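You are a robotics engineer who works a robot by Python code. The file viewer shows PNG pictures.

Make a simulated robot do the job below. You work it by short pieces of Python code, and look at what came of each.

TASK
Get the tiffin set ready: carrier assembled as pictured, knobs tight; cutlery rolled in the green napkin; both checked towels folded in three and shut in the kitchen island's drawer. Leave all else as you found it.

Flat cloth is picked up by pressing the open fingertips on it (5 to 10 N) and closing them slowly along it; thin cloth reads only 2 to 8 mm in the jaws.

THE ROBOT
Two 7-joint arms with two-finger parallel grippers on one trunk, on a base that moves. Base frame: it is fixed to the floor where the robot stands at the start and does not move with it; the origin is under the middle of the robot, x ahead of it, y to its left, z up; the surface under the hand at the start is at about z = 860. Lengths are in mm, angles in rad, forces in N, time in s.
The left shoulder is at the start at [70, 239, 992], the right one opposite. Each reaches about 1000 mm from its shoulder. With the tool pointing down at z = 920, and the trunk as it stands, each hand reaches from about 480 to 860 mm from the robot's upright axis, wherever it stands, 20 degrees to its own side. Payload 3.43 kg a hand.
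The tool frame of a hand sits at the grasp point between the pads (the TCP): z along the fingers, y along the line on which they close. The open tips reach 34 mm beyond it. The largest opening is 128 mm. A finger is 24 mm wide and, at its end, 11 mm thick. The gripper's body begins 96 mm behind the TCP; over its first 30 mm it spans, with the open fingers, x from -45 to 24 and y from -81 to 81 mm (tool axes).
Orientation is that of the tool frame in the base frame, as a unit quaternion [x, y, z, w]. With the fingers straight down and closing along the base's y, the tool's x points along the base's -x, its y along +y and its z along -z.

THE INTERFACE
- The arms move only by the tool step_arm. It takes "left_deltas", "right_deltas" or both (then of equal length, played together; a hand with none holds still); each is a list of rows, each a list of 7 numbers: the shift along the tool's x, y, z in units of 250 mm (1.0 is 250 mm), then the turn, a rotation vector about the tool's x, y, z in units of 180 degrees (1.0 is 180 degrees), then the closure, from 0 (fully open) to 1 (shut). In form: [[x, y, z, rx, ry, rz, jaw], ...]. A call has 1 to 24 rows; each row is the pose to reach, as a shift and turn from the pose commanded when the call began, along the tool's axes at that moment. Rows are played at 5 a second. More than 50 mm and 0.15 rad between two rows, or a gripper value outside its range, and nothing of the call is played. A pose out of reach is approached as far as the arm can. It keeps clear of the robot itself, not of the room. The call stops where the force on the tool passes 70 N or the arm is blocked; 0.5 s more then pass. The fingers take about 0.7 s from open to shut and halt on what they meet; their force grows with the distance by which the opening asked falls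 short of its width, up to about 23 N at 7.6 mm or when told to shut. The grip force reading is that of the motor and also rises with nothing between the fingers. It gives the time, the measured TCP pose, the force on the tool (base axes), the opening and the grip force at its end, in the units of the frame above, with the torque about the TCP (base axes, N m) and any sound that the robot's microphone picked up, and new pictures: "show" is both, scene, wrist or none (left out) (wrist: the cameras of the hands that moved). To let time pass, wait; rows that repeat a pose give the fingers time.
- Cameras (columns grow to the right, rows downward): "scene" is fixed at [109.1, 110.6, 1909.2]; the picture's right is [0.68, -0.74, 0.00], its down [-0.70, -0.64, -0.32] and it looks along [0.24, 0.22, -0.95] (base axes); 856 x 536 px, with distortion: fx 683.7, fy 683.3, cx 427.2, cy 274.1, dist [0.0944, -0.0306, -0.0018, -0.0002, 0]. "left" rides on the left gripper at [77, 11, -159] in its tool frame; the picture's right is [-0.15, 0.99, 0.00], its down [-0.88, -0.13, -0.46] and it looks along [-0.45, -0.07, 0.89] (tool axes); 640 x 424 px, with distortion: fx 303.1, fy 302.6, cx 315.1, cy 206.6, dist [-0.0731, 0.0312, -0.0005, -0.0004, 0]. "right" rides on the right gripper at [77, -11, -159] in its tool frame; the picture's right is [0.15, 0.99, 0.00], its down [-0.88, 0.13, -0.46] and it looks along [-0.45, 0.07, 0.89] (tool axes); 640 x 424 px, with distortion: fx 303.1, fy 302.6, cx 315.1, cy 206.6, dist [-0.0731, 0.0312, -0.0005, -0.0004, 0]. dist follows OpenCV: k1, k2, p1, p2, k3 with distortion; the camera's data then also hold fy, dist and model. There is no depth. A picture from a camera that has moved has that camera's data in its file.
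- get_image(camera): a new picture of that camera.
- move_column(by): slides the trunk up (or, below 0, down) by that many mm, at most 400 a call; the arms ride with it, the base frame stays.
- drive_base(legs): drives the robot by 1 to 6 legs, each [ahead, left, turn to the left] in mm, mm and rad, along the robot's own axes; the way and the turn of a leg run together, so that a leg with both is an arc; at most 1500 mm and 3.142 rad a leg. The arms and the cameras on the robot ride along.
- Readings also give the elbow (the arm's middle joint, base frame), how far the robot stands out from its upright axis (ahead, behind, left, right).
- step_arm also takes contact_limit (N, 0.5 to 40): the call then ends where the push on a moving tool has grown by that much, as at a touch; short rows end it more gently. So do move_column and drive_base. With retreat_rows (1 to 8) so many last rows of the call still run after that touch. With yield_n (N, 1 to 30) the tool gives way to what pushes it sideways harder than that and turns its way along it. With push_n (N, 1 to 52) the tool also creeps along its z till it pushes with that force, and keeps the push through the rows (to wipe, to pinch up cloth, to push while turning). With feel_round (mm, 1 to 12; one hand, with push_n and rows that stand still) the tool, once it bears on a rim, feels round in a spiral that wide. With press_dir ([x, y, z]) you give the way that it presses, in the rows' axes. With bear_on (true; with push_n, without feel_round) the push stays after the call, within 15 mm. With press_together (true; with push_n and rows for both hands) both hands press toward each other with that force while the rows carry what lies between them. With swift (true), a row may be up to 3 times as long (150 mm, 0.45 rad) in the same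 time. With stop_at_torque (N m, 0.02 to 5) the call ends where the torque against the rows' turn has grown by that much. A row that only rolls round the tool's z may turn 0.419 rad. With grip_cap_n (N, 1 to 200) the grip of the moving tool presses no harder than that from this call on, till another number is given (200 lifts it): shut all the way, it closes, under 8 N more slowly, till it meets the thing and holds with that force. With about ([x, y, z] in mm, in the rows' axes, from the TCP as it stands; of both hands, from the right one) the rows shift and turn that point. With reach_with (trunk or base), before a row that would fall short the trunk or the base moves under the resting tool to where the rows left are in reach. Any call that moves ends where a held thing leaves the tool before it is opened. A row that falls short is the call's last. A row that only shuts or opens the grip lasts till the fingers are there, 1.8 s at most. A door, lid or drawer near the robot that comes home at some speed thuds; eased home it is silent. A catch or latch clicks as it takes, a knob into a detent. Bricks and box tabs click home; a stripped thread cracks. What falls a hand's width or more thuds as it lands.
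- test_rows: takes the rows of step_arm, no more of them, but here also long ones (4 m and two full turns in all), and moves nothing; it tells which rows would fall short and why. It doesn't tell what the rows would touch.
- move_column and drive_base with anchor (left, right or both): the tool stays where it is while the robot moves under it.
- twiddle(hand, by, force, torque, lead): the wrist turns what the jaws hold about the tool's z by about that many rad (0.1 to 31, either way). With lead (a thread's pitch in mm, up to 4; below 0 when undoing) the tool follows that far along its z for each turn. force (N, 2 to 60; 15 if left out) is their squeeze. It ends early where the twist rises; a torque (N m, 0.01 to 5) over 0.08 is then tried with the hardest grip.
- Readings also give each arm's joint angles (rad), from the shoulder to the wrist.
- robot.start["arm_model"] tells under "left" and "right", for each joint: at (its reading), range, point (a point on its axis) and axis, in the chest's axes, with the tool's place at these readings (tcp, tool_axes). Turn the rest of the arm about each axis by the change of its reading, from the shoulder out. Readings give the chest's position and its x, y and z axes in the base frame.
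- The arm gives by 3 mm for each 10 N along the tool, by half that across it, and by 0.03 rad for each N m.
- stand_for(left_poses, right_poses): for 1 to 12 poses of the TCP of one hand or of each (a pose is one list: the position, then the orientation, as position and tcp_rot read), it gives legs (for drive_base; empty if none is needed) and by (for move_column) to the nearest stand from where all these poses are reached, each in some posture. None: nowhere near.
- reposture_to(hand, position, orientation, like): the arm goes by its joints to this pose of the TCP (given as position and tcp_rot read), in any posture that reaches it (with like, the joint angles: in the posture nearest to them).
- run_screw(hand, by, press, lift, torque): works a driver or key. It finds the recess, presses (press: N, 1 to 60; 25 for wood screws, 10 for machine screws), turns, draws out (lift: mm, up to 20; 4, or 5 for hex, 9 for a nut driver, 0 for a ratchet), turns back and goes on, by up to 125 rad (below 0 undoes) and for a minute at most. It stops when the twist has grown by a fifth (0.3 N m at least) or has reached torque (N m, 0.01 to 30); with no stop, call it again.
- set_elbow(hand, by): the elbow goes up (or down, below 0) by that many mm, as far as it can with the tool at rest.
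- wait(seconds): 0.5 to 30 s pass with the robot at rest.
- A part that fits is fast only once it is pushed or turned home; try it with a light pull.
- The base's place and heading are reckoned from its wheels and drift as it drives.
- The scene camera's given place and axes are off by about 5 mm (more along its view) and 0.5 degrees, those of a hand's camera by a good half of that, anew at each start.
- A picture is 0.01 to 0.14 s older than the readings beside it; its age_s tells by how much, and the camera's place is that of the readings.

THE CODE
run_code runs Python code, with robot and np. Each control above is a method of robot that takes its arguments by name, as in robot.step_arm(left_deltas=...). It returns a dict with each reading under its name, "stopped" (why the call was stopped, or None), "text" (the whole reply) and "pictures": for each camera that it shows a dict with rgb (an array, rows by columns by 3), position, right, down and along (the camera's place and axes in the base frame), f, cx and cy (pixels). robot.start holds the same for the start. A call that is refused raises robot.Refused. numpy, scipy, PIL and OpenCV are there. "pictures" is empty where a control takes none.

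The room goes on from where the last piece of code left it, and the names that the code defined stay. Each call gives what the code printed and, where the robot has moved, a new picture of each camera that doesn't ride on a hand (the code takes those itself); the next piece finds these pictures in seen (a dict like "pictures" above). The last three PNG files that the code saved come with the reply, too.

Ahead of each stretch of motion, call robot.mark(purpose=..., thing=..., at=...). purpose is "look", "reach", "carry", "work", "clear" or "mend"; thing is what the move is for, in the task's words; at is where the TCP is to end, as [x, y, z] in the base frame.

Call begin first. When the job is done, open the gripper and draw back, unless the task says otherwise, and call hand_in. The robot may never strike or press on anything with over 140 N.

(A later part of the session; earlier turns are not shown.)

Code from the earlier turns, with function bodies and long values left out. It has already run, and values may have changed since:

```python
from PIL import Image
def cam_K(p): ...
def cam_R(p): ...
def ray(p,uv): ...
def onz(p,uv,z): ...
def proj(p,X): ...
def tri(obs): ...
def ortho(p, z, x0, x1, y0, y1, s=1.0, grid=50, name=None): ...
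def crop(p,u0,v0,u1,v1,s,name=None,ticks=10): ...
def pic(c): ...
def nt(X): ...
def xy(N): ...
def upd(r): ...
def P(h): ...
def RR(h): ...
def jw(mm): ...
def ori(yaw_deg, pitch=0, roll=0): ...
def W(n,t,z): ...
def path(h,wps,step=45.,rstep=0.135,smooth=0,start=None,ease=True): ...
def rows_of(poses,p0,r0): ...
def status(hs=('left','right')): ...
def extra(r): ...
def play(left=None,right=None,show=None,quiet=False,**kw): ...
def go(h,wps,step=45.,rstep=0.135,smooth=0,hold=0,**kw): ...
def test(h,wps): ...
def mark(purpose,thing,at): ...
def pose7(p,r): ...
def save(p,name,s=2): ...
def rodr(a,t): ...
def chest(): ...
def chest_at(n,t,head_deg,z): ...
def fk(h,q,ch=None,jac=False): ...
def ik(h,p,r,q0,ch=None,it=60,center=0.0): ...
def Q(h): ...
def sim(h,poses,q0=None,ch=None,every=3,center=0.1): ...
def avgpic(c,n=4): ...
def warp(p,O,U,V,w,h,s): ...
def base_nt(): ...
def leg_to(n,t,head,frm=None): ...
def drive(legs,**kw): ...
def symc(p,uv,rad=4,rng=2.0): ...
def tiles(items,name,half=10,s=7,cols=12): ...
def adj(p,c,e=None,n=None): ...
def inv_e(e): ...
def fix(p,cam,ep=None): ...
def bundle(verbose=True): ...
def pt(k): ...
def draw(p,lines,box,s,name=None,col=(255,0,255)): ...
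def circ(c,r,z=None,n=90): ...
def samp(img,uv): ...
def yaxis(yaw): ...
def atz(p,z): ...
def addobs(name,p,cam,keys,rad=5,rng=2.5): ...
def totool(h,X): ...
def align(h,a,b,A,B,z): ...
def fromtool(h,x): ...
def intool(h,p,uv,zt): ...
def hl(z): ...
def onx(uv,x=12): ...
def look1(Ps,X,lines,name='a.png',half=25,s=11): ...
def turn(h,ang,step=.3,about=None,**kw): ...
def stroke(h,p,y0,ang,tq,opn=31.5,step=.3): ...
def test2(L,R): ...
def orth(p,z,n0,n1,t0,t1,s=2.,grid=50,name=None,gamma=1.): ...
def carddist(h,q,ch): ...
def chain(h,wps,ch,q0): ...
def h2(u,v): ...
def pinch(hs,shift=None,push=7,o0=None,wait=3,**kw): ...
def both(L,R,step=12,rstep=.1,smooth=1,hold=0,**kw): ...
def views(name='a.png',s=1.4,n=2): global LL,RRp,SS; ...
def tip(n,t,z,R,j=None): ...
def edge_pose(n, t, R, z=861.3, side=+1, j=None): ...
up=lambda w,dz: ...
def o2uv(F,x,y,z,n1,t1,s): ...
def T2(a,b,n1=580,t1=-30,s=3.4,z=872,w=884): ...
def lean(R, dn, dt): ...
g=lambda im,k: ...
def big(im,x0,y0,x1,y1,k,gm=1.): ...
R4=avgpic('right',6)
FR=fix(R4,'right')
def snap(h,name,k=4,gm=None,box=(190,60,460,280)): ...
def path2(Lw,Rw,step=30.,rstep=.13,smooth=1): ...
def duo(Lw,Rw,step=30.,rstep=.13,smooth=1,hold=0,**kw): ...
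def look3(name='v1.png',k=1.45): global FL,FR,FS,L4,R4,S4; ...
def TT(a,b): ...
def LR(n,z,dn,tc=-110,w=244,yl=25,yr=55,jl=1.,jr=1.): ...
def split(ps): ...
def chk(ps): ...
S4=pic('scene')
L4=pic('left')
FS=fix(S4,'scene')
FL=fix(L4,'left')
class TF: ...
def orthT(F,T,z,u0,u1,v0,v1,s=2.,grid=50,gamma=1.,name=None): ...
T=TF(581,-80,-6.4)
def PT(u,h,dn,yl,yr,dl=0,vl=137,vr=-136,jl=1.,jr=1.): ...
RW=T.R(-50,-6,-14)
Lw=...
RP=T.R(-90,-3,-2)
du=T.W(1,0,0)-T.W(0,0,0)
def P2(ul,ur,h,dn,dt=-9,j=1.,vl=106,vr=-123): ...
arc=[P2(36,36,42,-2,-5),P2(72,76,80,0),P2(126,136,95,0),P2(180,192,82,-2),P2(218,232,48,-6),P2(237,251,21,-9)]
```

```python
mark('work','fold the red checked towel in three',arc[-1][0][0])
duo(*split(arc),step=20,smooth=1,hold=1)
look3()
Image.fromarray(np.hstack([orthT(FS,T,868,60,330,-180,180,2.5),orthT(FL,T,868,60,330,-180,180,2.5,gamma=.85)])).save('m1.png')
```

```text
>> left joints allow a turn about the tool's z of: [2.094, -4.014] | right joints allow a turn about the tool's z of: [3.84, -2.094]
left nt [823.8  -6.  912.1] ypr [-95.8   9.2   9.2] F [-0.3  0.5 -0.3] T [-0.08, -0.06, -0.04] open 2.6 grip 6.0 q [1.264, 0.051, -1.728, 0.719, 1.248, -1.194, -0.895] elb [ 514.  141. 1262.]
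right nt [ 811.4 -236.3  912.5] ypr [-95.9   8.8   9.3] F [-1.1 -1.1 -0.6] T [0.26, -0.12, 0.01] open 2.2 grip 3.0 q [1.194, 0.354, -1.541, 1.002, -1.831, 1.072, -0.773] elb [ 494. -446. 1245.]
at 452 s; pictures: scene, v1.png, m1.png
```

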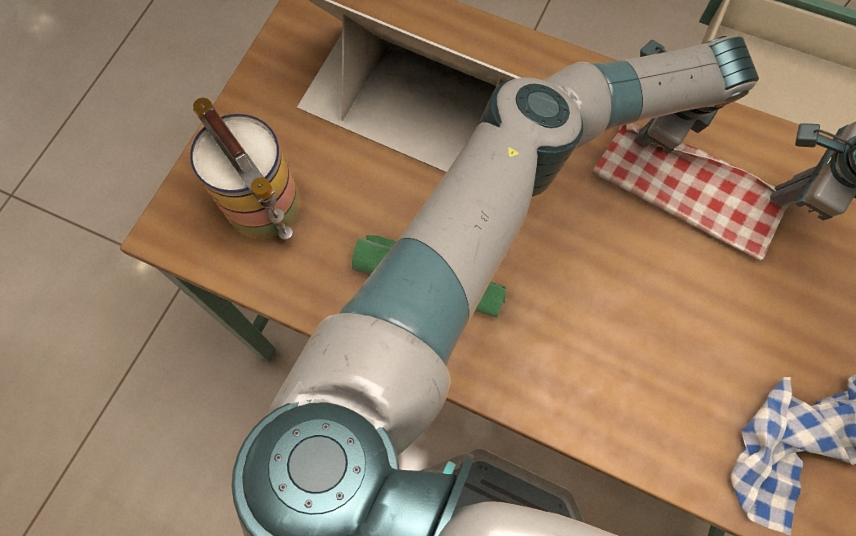

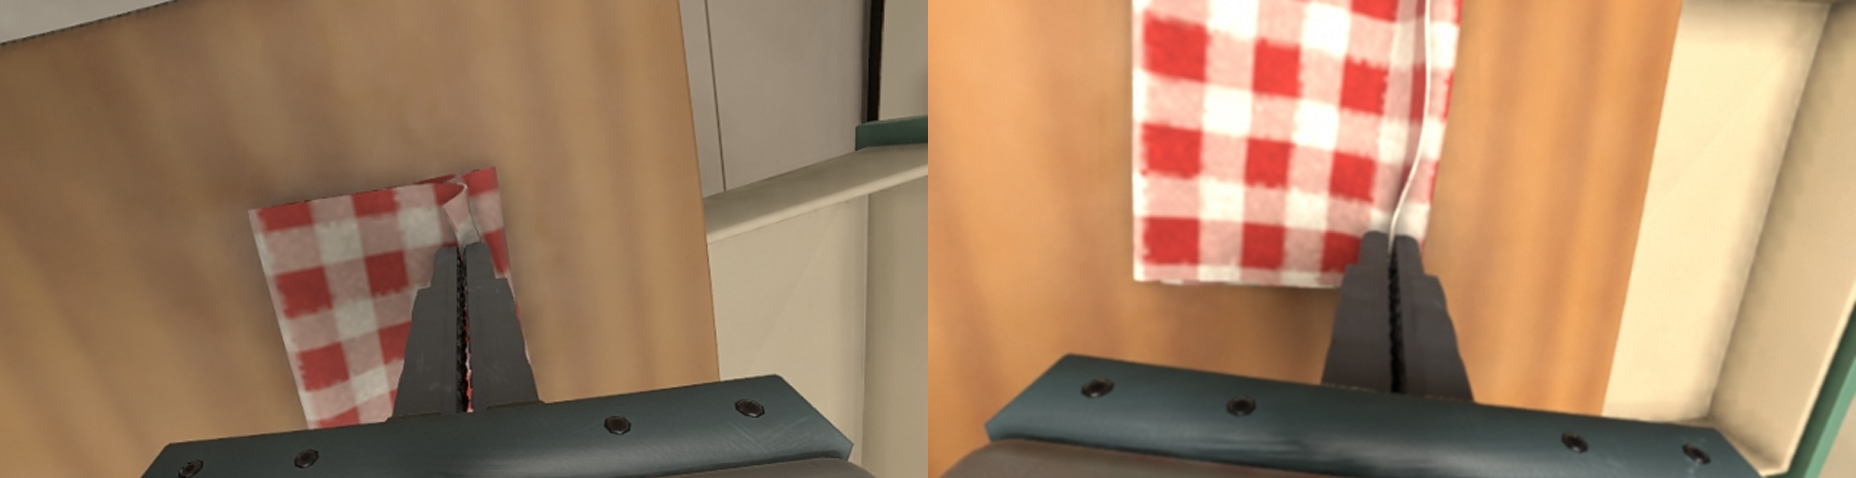

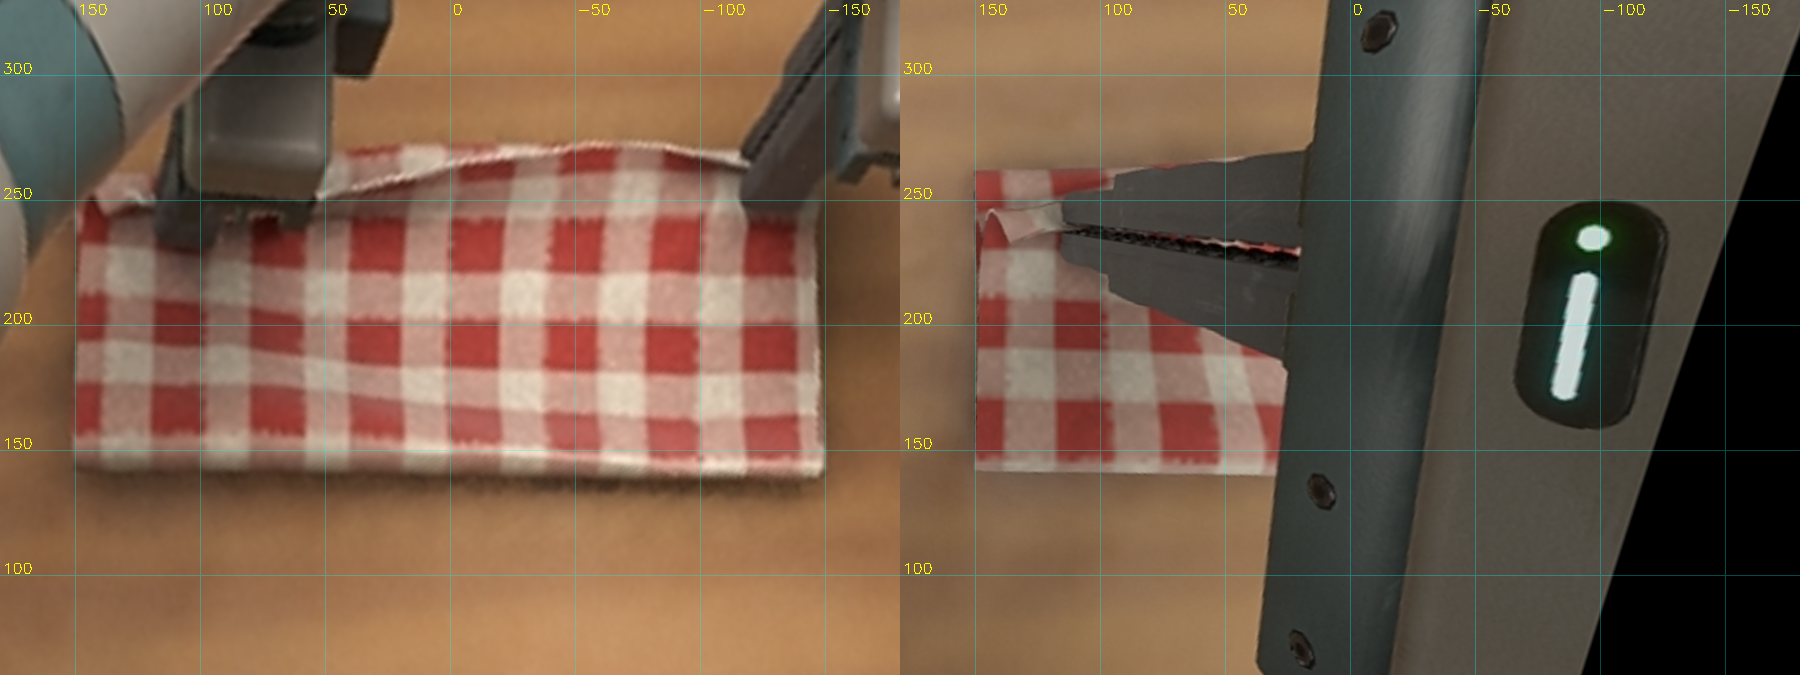

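```python
duo(*split([P2(227,251,19,-9)]),step=5,smooth=0,quiet=True)
mark('clear','red checked towel',P2(262,280,70,-14)[0][0])
duo(*split([P2(234,258,20,-9,j=jw(18))]),step=4,smooth=0,hold=1,quiet=True)
duo(*split([P2(252,274,32,-13,j=jw(22)),P2(255,277,75,-13,j=jw(26))]),step=14,smooth=1,hold=1)
look3()
Image.fromarray(np.hstack([orthT(FS,T,868,60,330,-180,180,2.5),orthT(FL,T,868,60,330,-180,180,2.5,gamma=.85)])).save('m1.png')
```

```text
>> left joints allow a turn about the tool's z of: [2.094, -4.014] | right joints allow a turn about the tool's z of: [3.84, -2.094]
  >> left joints allow a turn about the tool's z of: [2.094, -4.014] | right joints allow a turn about the tool's z of: [3.84, -2.094]
  >> left joints allow a turn about the tool's z of: [2.094, -4.014] | right joints allow a turn about the tool's z of: [3.84, -2.269]
left nt [837.8  -8.6 967.6] ypr [-95.7   9.1  13. ] F [ 0.1  0.8 -0.5] T [-0.11, -0.06, -0.07] open 26.4 grip 0.0 q [1.349, 0.11, -1.742, 0.874, 1.236, -1.211, -0.81] elb [ 525.  166. 1297.]
right nt [ 835.  -238.3  967.4] ypr [-95.4   8.9  13.1] F [-1.3 -1.2 -1.6] T [0.28, -0.21, 0.02] open 26.2 grip 0.0 q [1.264, 0.379, -1.532, 1.058, -1.852, 1.094, -0.738] elb [ 501. -456. 1274.]
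at 456 s; pictures: scene, v1.png, m1.png
```

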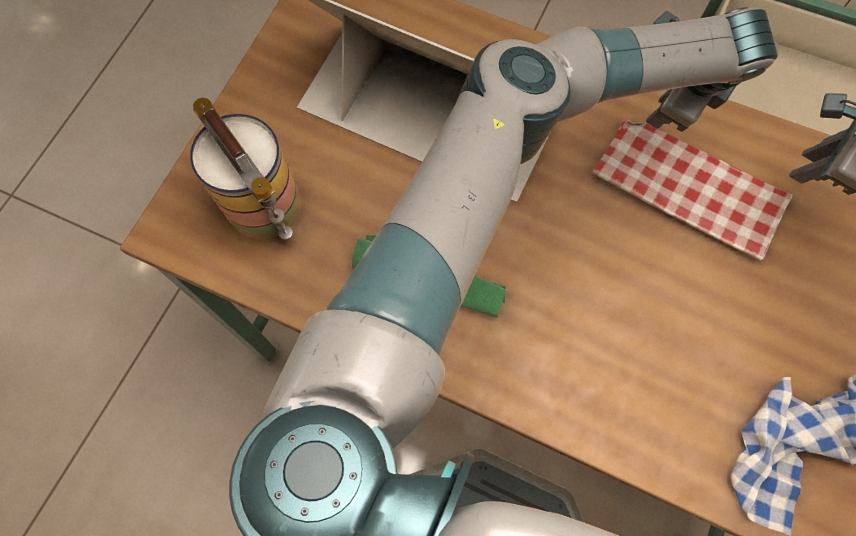

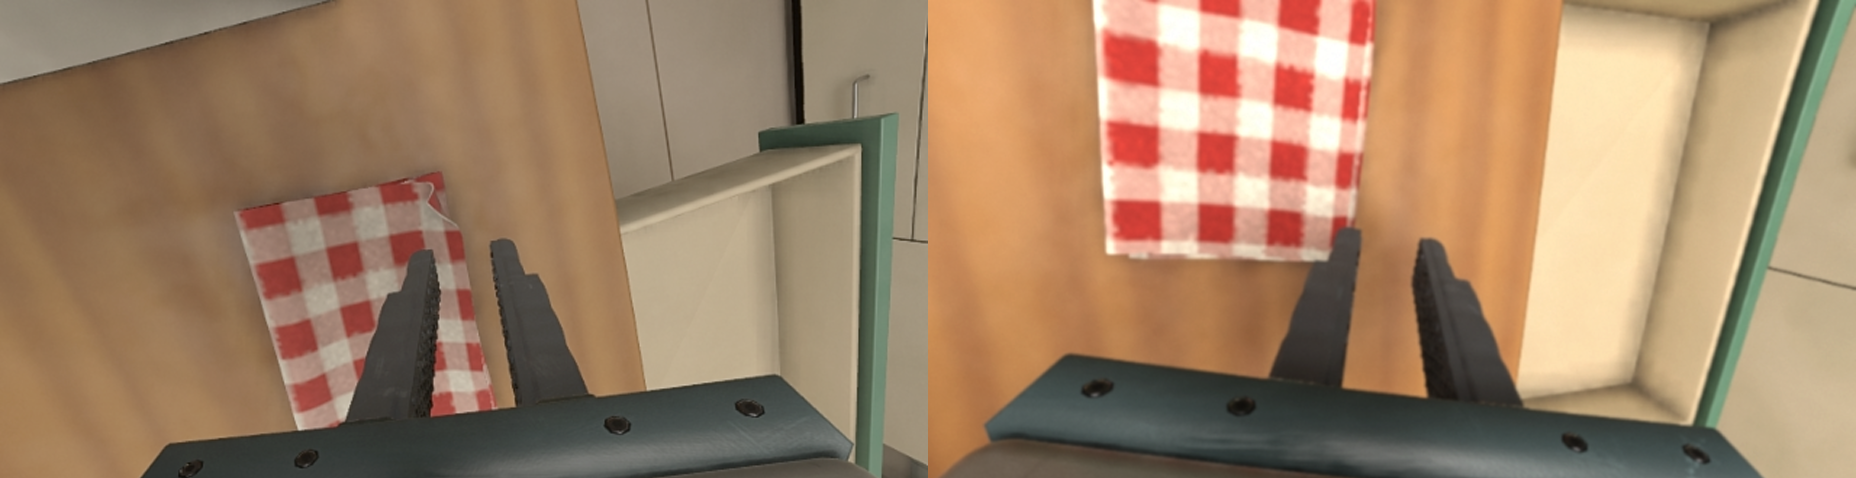

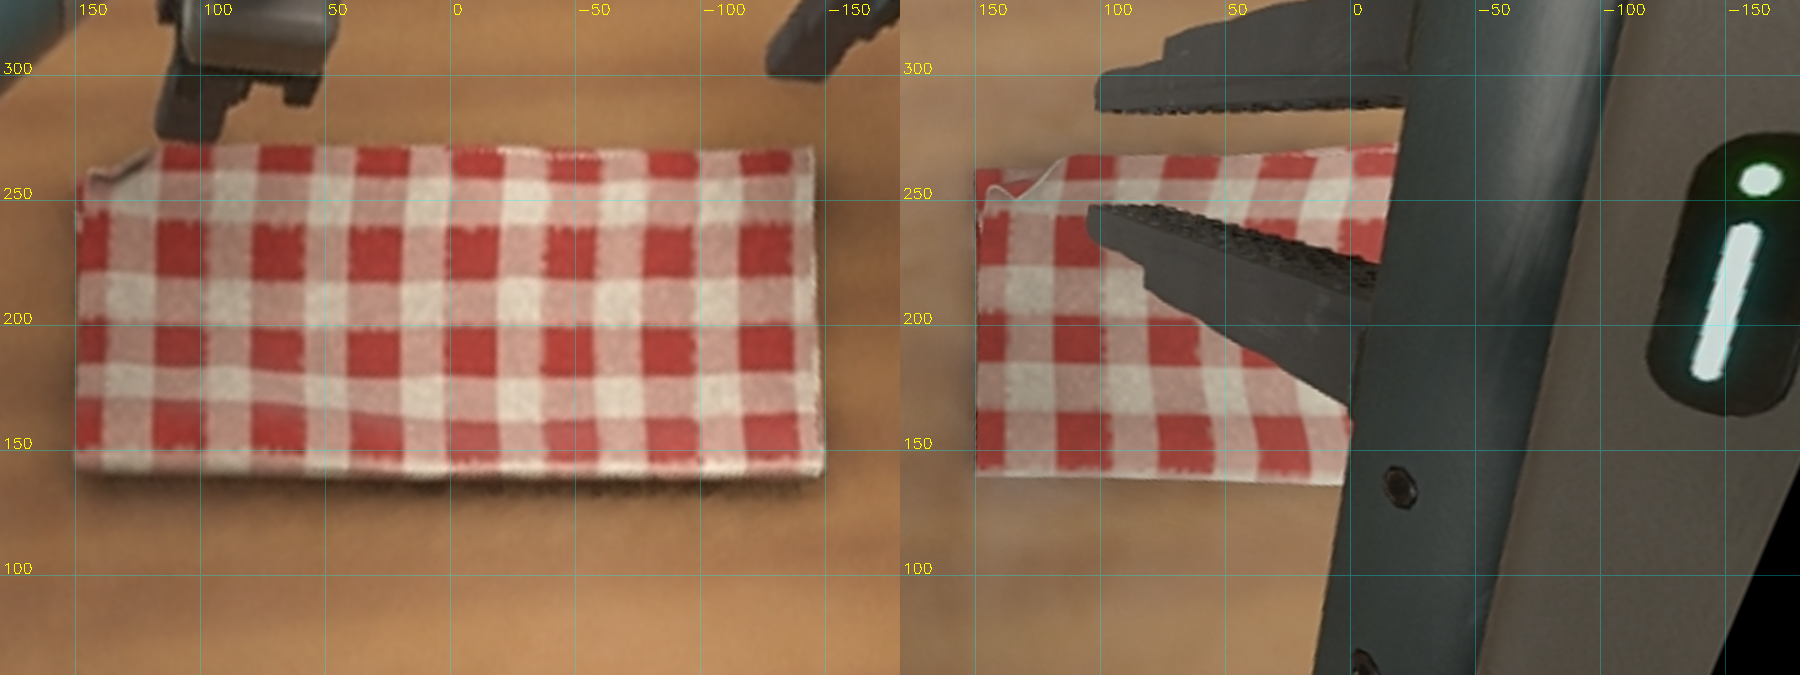

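```python
Lw=[(W(700,-150,1000),ori(-130),jw(34)),(W(548,-318,965),ori(-180),jw(40))]
Rw=[(W(570,-350,1010),ori(-92),jw(30)),(W(330,-374,940),ori(-90),jw(30))]
chain('left',[w[:2] for w in Lw]+[(W(525,-325,897),ori(-180))],chest(),Q('left'));chain('right',[w[:2] for w in Rw]+[(W(328,-374,897),ori(-90))],chest(),Q('right'))
test2([w[:2] for w in Lw]+[(W(525,-325,897),ori(-180))],[w[:2] for w in Rw]+[(W(328,-374,897),ori(-90))])
print(nt(chest()[0]))
# drawer, seen from both hand cameras
Image.fromarray(big(L4,380,40,640,400,3,.85)).save('m1.png');Image.fromarray(big(R4,380,0,640,360,3,1.4)).save('m2.png')
DL,DR,DS=FL,FR,FS
```

```text
left [ 700. -150. 1000.] [ 1.32  0.04 -1.59  1.15  1.35 -1.44 -1.15] err 0.0 marg 0.45 card 217.0
left [ 548. -318.  965.] [ 1.23 -0.25 -1.69  1.21  1.27 -1.43 -1.64] err 0.0 marg 0.15 card 278.0
left [ 525. -325.  897.] [ 1.09 -0.28 -1.7   1.14  1.14 -1.4  -1.66] err 0.0 marg 0.12 card 281.0
right [ 570. -350. 1010.] [ 1.32  0.87 -1.66  1.98 -1.83  1.38 -0.39] err 0.0 marg 0.54 card 507.0
right [ 330. -374.  940.] [ 0.64  1.1  -1.38  2.45 -2.3   1.48 -0.23] err 18.7 marg 0.07 card 623.0
right [ 328. -374.  897.] [ 0.57  1.08 -1.42  2.42 -2.44  1.44 -0.2 ] err 0.0 marg 0.09 card 631.0
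every row is in reach
[  45.43004434  -90.57969459 1396.4       ]
at 456 s; pictures: scene, m1.png, m2.png
```

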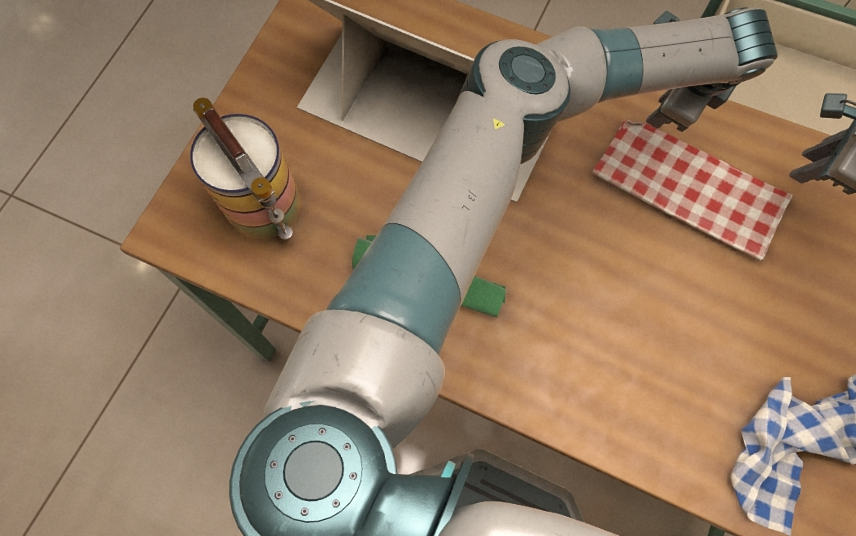

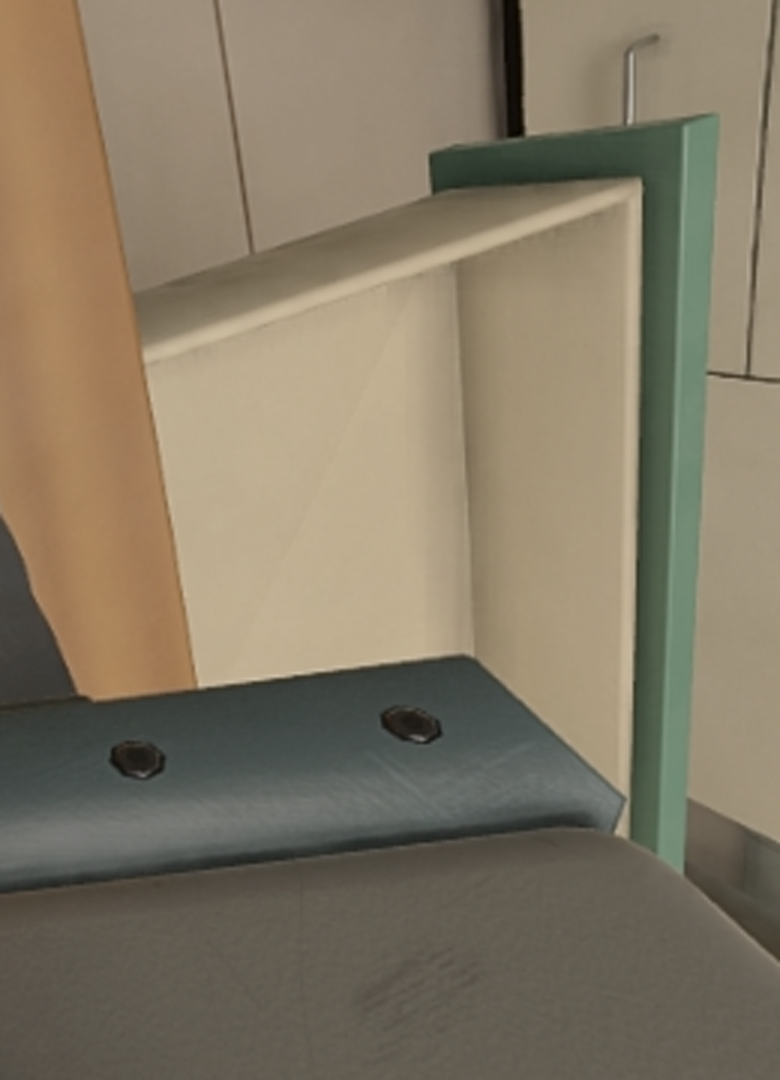

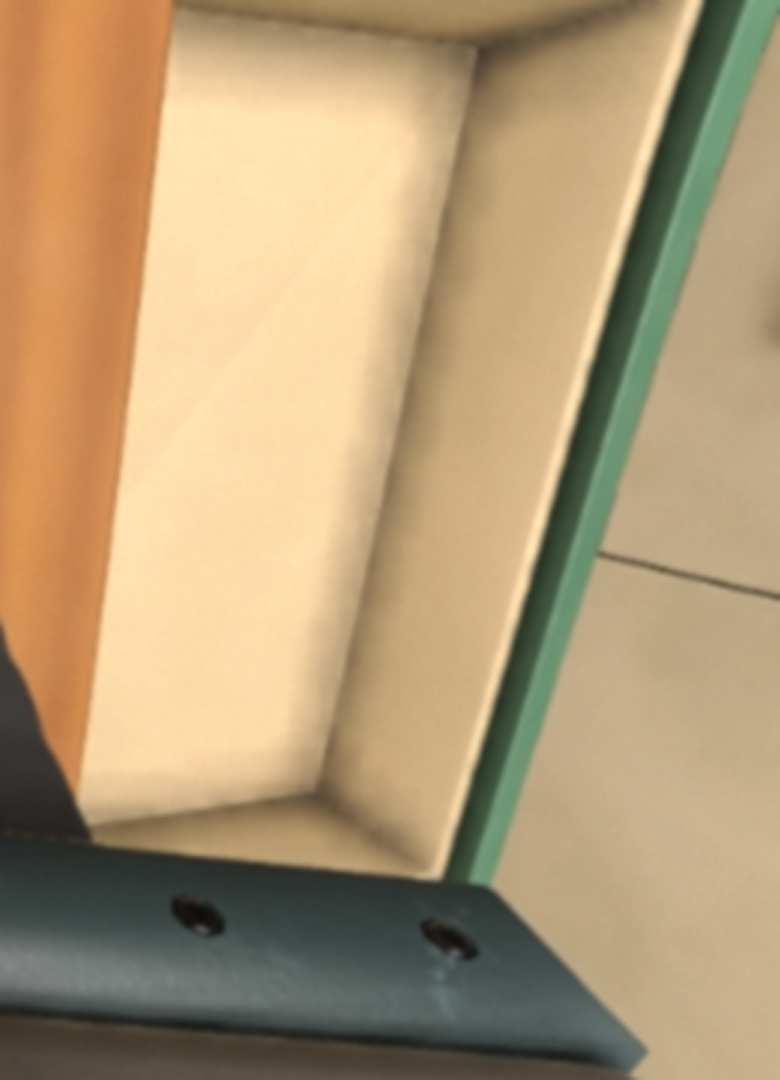

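```python
mark('reach','corners of the blue checked towel',W(328,-374,897))
Rw=[(W(570,-350,1000),ori(-92),jw(30)),(W(345,-374,935),lean(ori(-90),5,0),jw(30))]
duo(Lw,Rw,step=32,smooth=1,hold=1)
look3()
Image.fromarray(np.hstack([orth(FS,862,290,590,-450,-250,s=3),orth(FR,862,290,590,-450,-250,s=3,gamma=1.25),orth(FL,862,290,590,-450,-250,s=3,gamma=.85)])).save('m1.png')
Image.fromarray(big(S4,660,0,856,150,6)).save('m2.png')
```

```text
>> left joints allow a turn about the tool's z of: [1.396, -4.887] | right joints allow a turn about the tool's z of: [3.316, -3.142]
left nt [ 549.1 -318.3  965. ] ypr [-1.798e+02 -2.000e-01  1.000e-01] F [-0.1  0.7  0.4] T [-0.11, -0.07, -0.02] open 38.4 grip 0.0 q [1.311, -0.265, -1.798, 1.21, 1.388, -1.337, -1.616] elb [ 497.    9. 1287.]
right nt [ 344.5 -373.8  934.8] ypr [-90.   -0.3  -5. ] F [0.8 0.1 0.2] T [-0.04, 0.12, -0.01] open 29.1 grip 0.0 q [1.037, 1.07, -1.81, 2.424, -2.208, 1.351, -0.108] elb [ 308. -689. 1272.]
at 460 s; pictures: scene, v1.png, m1.png, m2.png
```

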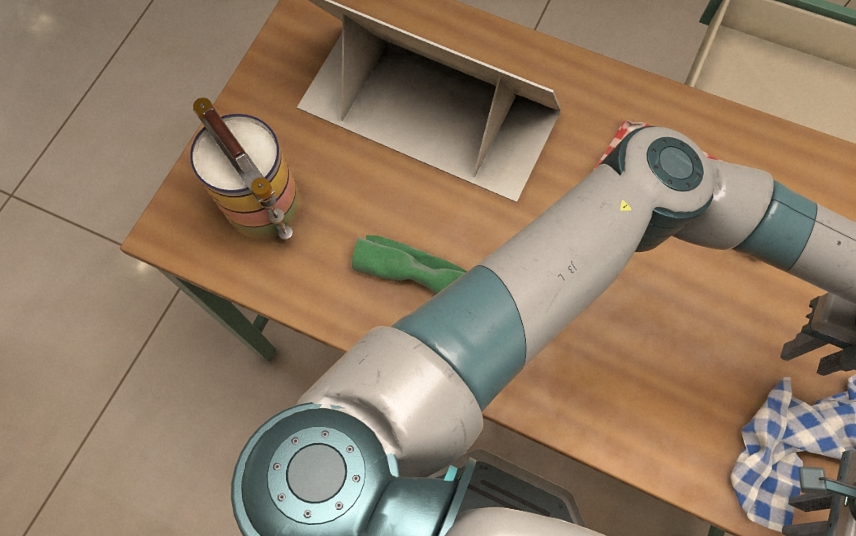

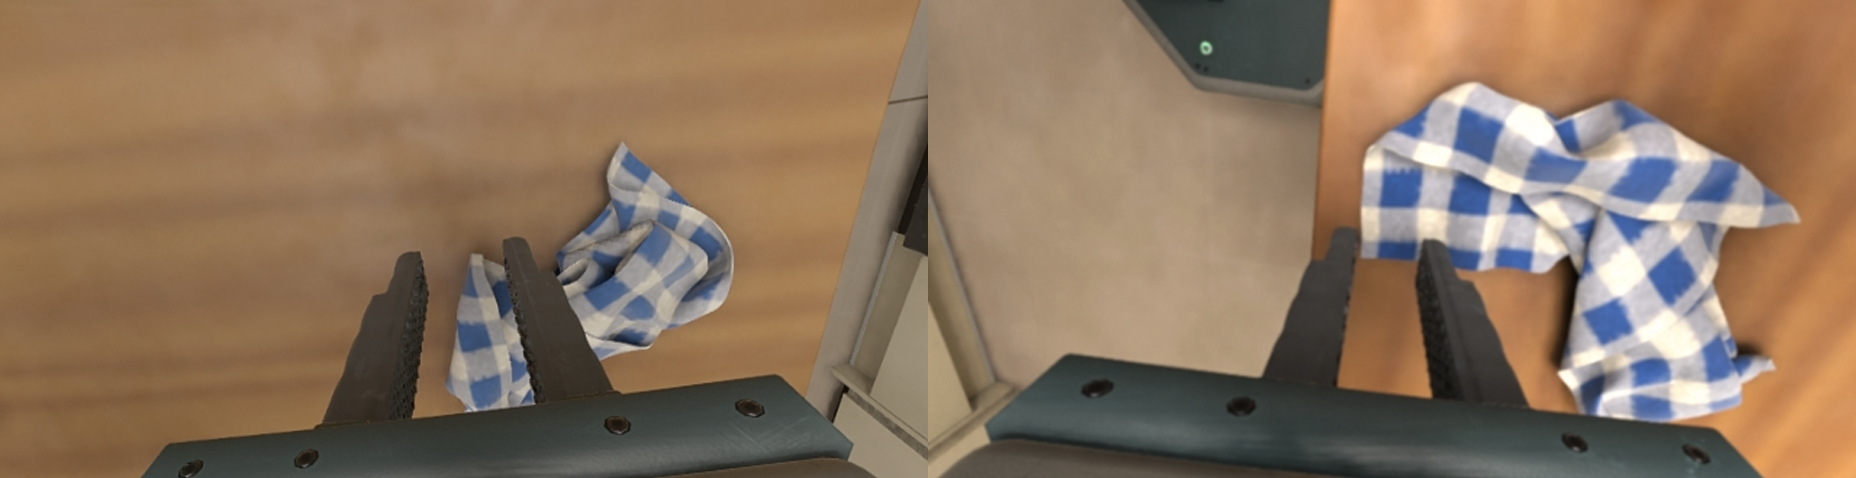

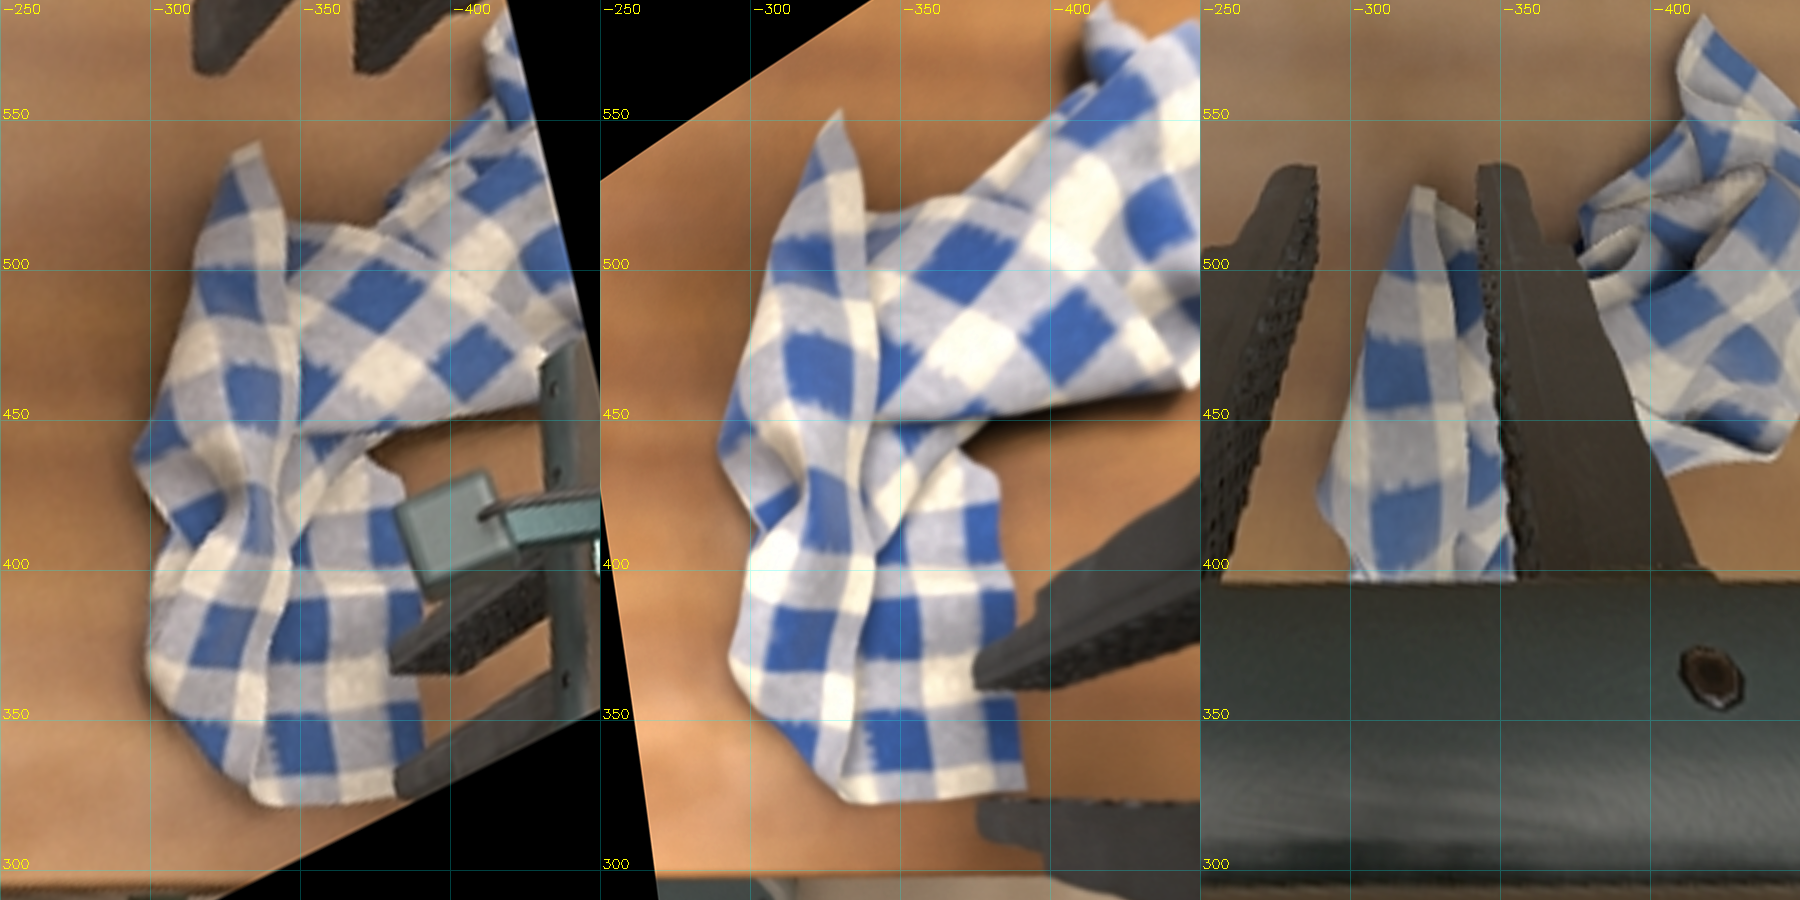

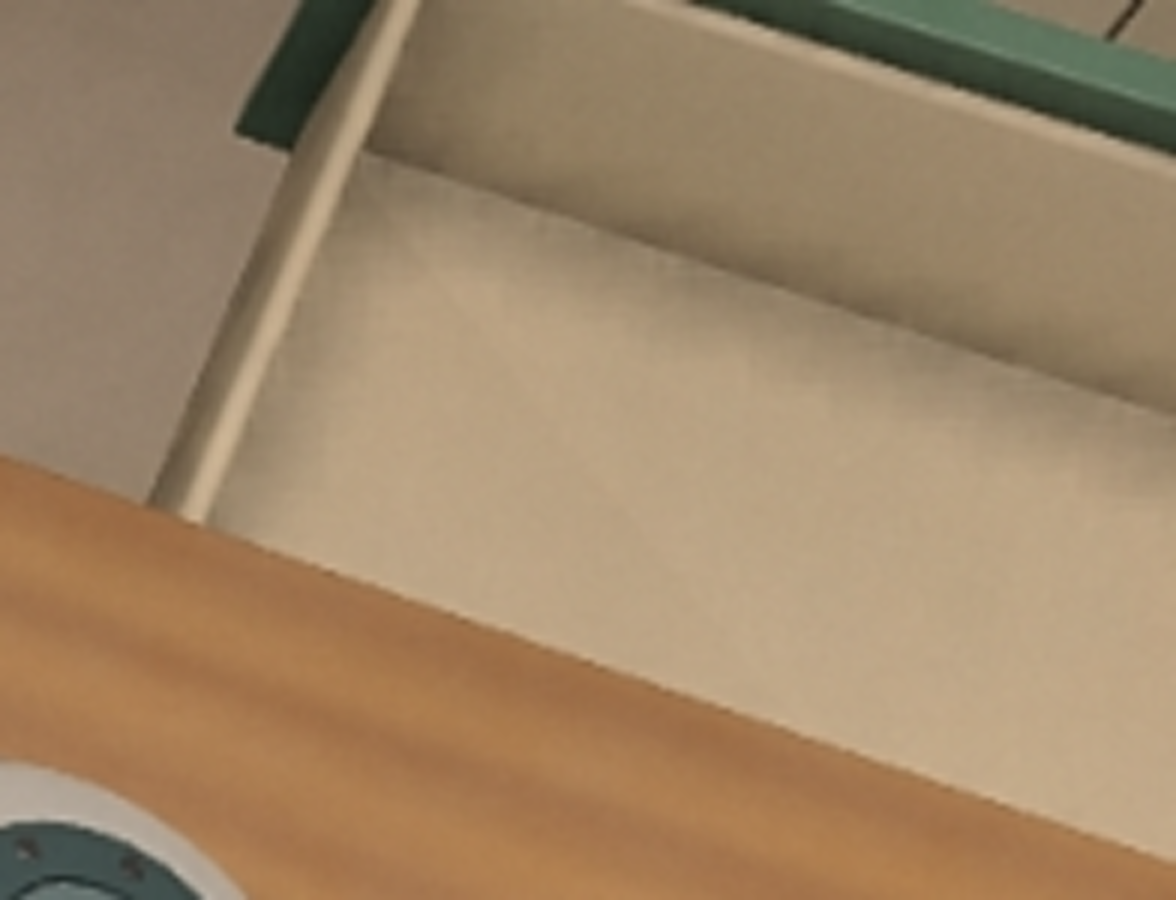

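```python
def O3(s=None,r=None,l=None):
    obs=[]
    for F,a,off in ((FS,s,0),(FR,r,600),(FL,l,1200)):
        if a is not None: obs.append((F,o2uv(F,a[0]-off,a[1],862,590,-250,3)))
    X=tri(obs);return nt(X[0]).round(1),X[1]
print('C2',O3((259,142),(839,109),(1436,189)))
print('C2 left bend',O3((232,155),(818,135),(1414,185)))
print('edge at 1st white',O3((279,210),(860,175),(1447,285)),O3((287,263),(868,238),(1455,342)))
print('blue sq 1 tip',O3((228,195),None,(1402,245)))
print('blue sq 2',O3((228,290),(806,262),(1398,372)))
print('C1',nt(onz(FR,o2uv(FR,1026-600,790,862,590,-250,3),862)),O3((375,803),(960,797)))
print('blue sq at C1',O3((300,738),(898,738)))
Image.fromarray(np.hstack([big(L4,290,150,400,290,7,.85),big(R4,490,80,620,220,7,1.25)])).save('m1.png')
# drawer
def D3(s=None,l=None,r=None):
    obs=[]
    if s: obs.append((FS,(660+(s[0]+.5)/6-.5,(s[1]+.5)/6-.5)))
    if l: obs.append((DL,(380+(l[0]+.5)/3-.5,40+(l[1]+.5)/3-.5)))
    if r: obs.append((DR,(380+(r[0]+.5)/3-.5,(r[1]+.5)/3-.5)))
    X=tri(obs);return nt(X[0]).round(1),X[1]
print('front bottom left',D3(s=(234,131),l=(430,153)))
print('floor corner',D3(s=(362,150),r=(477,47)))
def onn(F,uv,n):
    o=nt(F['position']);d=nt(np.array(F['position'])+ray(F,uv)[0]*100)-o;return (o+d*(n-o[0])/d[0]).round(1)
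globals().update(onn=onn)
```

```text
C2 (array([ 535. , -327.9,  882.9]), [0.54, 1.07, 0.68])
C2 left bend (array([ 533.4, -321.6,  875.7]), [0.56, 0.44, 0.24])
edge at 1st white (array([ 509.6, -331.8,  890.3]), [0.16, 0.18, 0.12]) (array([ 492.2, -334.4,  889.5]), [0.65, 0.57, 0.3])
blue sq 1 tip (array([ 517.6, -318.2,  882.3]), [0.17, 0.17])
blue sq 2 (array([ 483.8, -316.3,  890.1]), [0.81, 0.23, 0.93])
C1 [ 326.66666667 -392.          862.        ] (array([ 323.2, -372.7,  861.4]), [2.56, 2.56])
blue sq at C1 (array([ 343.9, -349.2,  863.5]), [0.25, 0.25])
front bottom left (array([1241.8,  -21.9,  708.2]), [0.57, 0.57])
floor corner (array([1213.5,  -59.2,  747.5]), [0.74, 0.74])
at 460 s; pictures: m1.png
```

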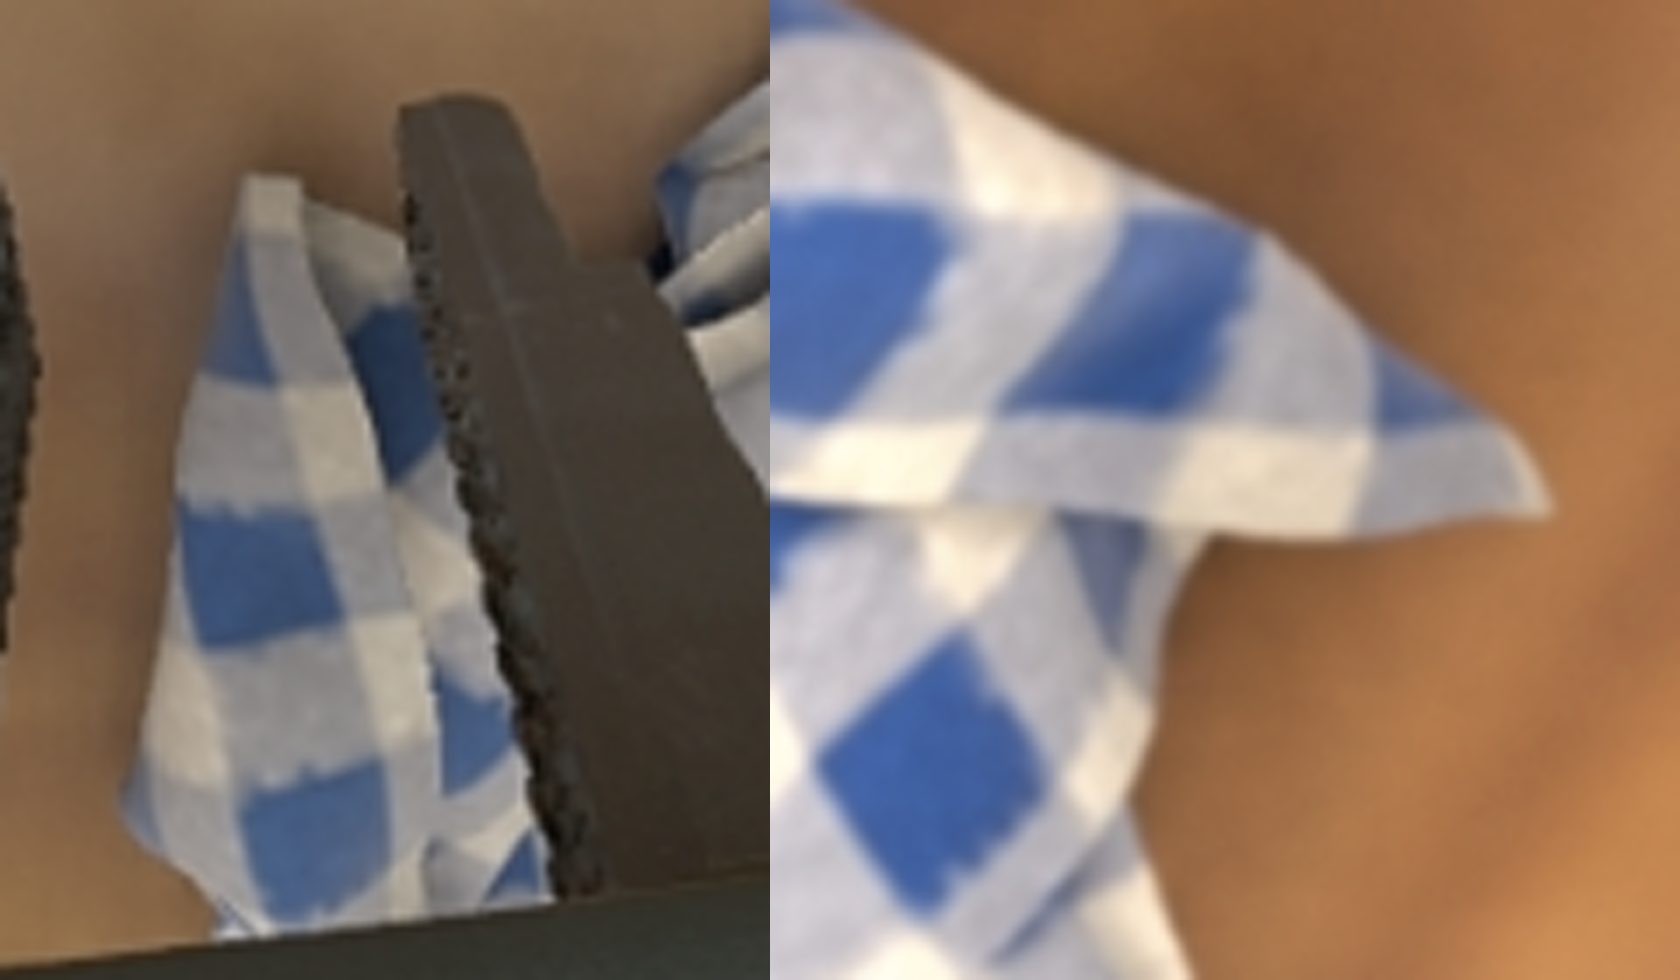

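```python
RC=lean(ori(-88),-2,0);RA=ori(-178)
duo([tip(528,-320,900,RA,jw(34)),tip(525,-319.5,870,RA,jw(34))],[tip(333,-377,880,RC,jw(28)),tip(331,-377,863.5,RC,jw(28))],step=15,smooth=1)
en=W(1,0,0)-W(0,0,0);et=W(0,1,0)-W(0,0,0)
pinch(('right',),{'right':en*12},push=6)
a=snap('right',None,3,box=(190,60,460,280));b=snap('left',None,3,box=(190,90,460,310))
Image.fromarray(np.hstack([b,a])).save('m1.png')
```

```text
>> left joints allow a turn about the tool's z of: [1.396, -4.712] | right joints allow a turn about the tool's z of: [3.316, -3.316]
left nt [ 525.5 -320.1  904.1] ypr [-1.782e+02  1.000e-01 -3.000e-01] F [0.1 0.5 0.3] T [-0.1, -0.04, -0.01] open 34.4 grip 0.0 q [1.211, -0.286, -1.857, 1.171, 1.309, -1.281, -1.567] elb [ 481.    0. 1247.]
right nt [ 330.  -378.2  898. ] ypr [-88.1   0.3   2. ] F [-0.1 -0.4  0. ] T [0.07, 0.02, 0.0] open 29.1 grip 0.0 q [0.906, 1.087, -1.854, 2.429, -2.501, 1.293, -0.07] elb [ 283. -693. 1251.]
  >> right joints allow a turn about the tool's z of: [4.189, -3.316]
right nt [ 340.9 -377.3  896.6] ypr [-88.    0.4   2.1] F [-1.9 -0.1  6.4] T [0.09, 0.02, 0.01] open 6.7 grip 10.7 q [0.918, 1.08, -1.841, 2.407, -2.477, 1.281, -0.091] elb [ 287. -691. 1251.]
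at 465 s; pictures: scene, m1.png
```

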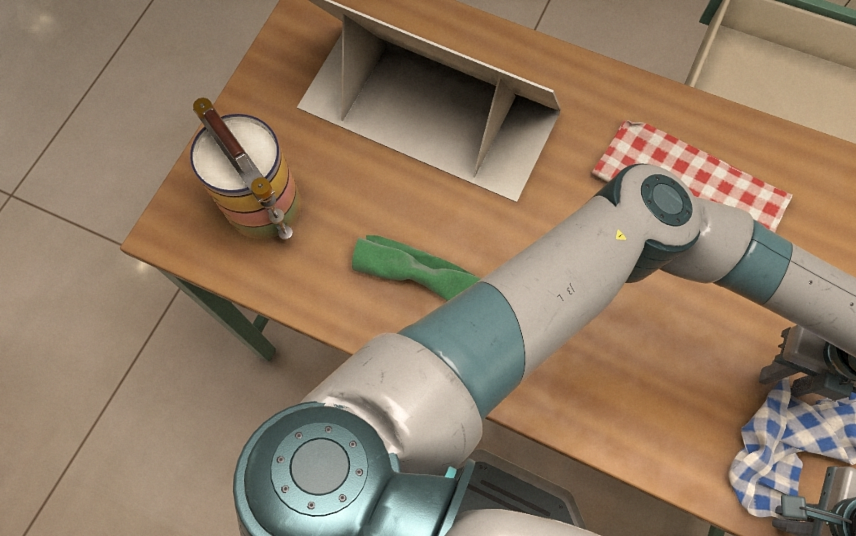

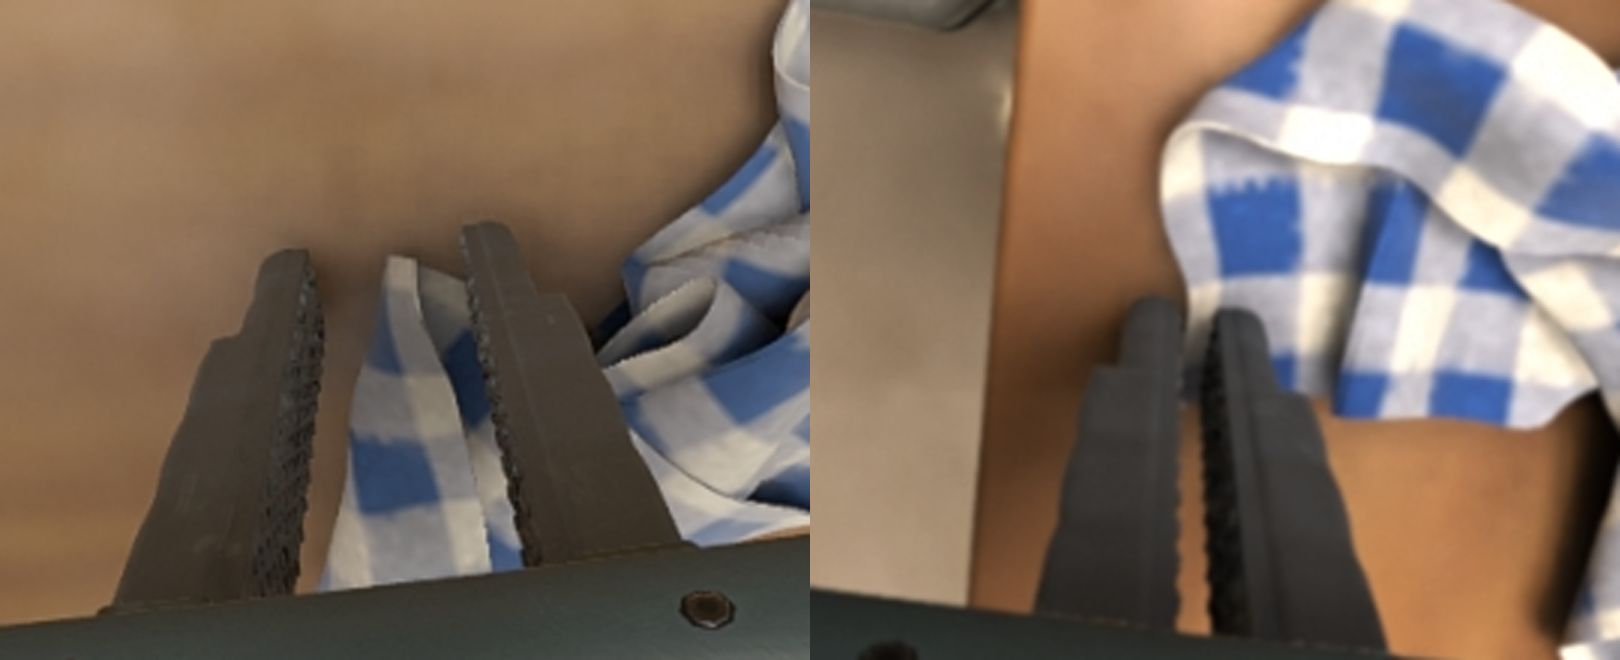

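```python
R4=avgpic('right',8);Image.fromarray(big(R4,270,110,410,240,9,1.0)).save('m1.png')
r=upd(robot.wait(seconds=0.5));status(('right',))
```

```text
right nt [ 341.  -377.4  896.7] ypr [-88.    0.4   2.1] F [-1.9 -0.7  6.2] T [0.15, 0.03, 0.03] open 6.7 grip 10.2 q [0.918, 1.08, -1.841, 2.405, -2.477, 1.281, -0.091] elb [ 287. -691. 1251.]
at 465 s; pictures: scene, m1.png
```

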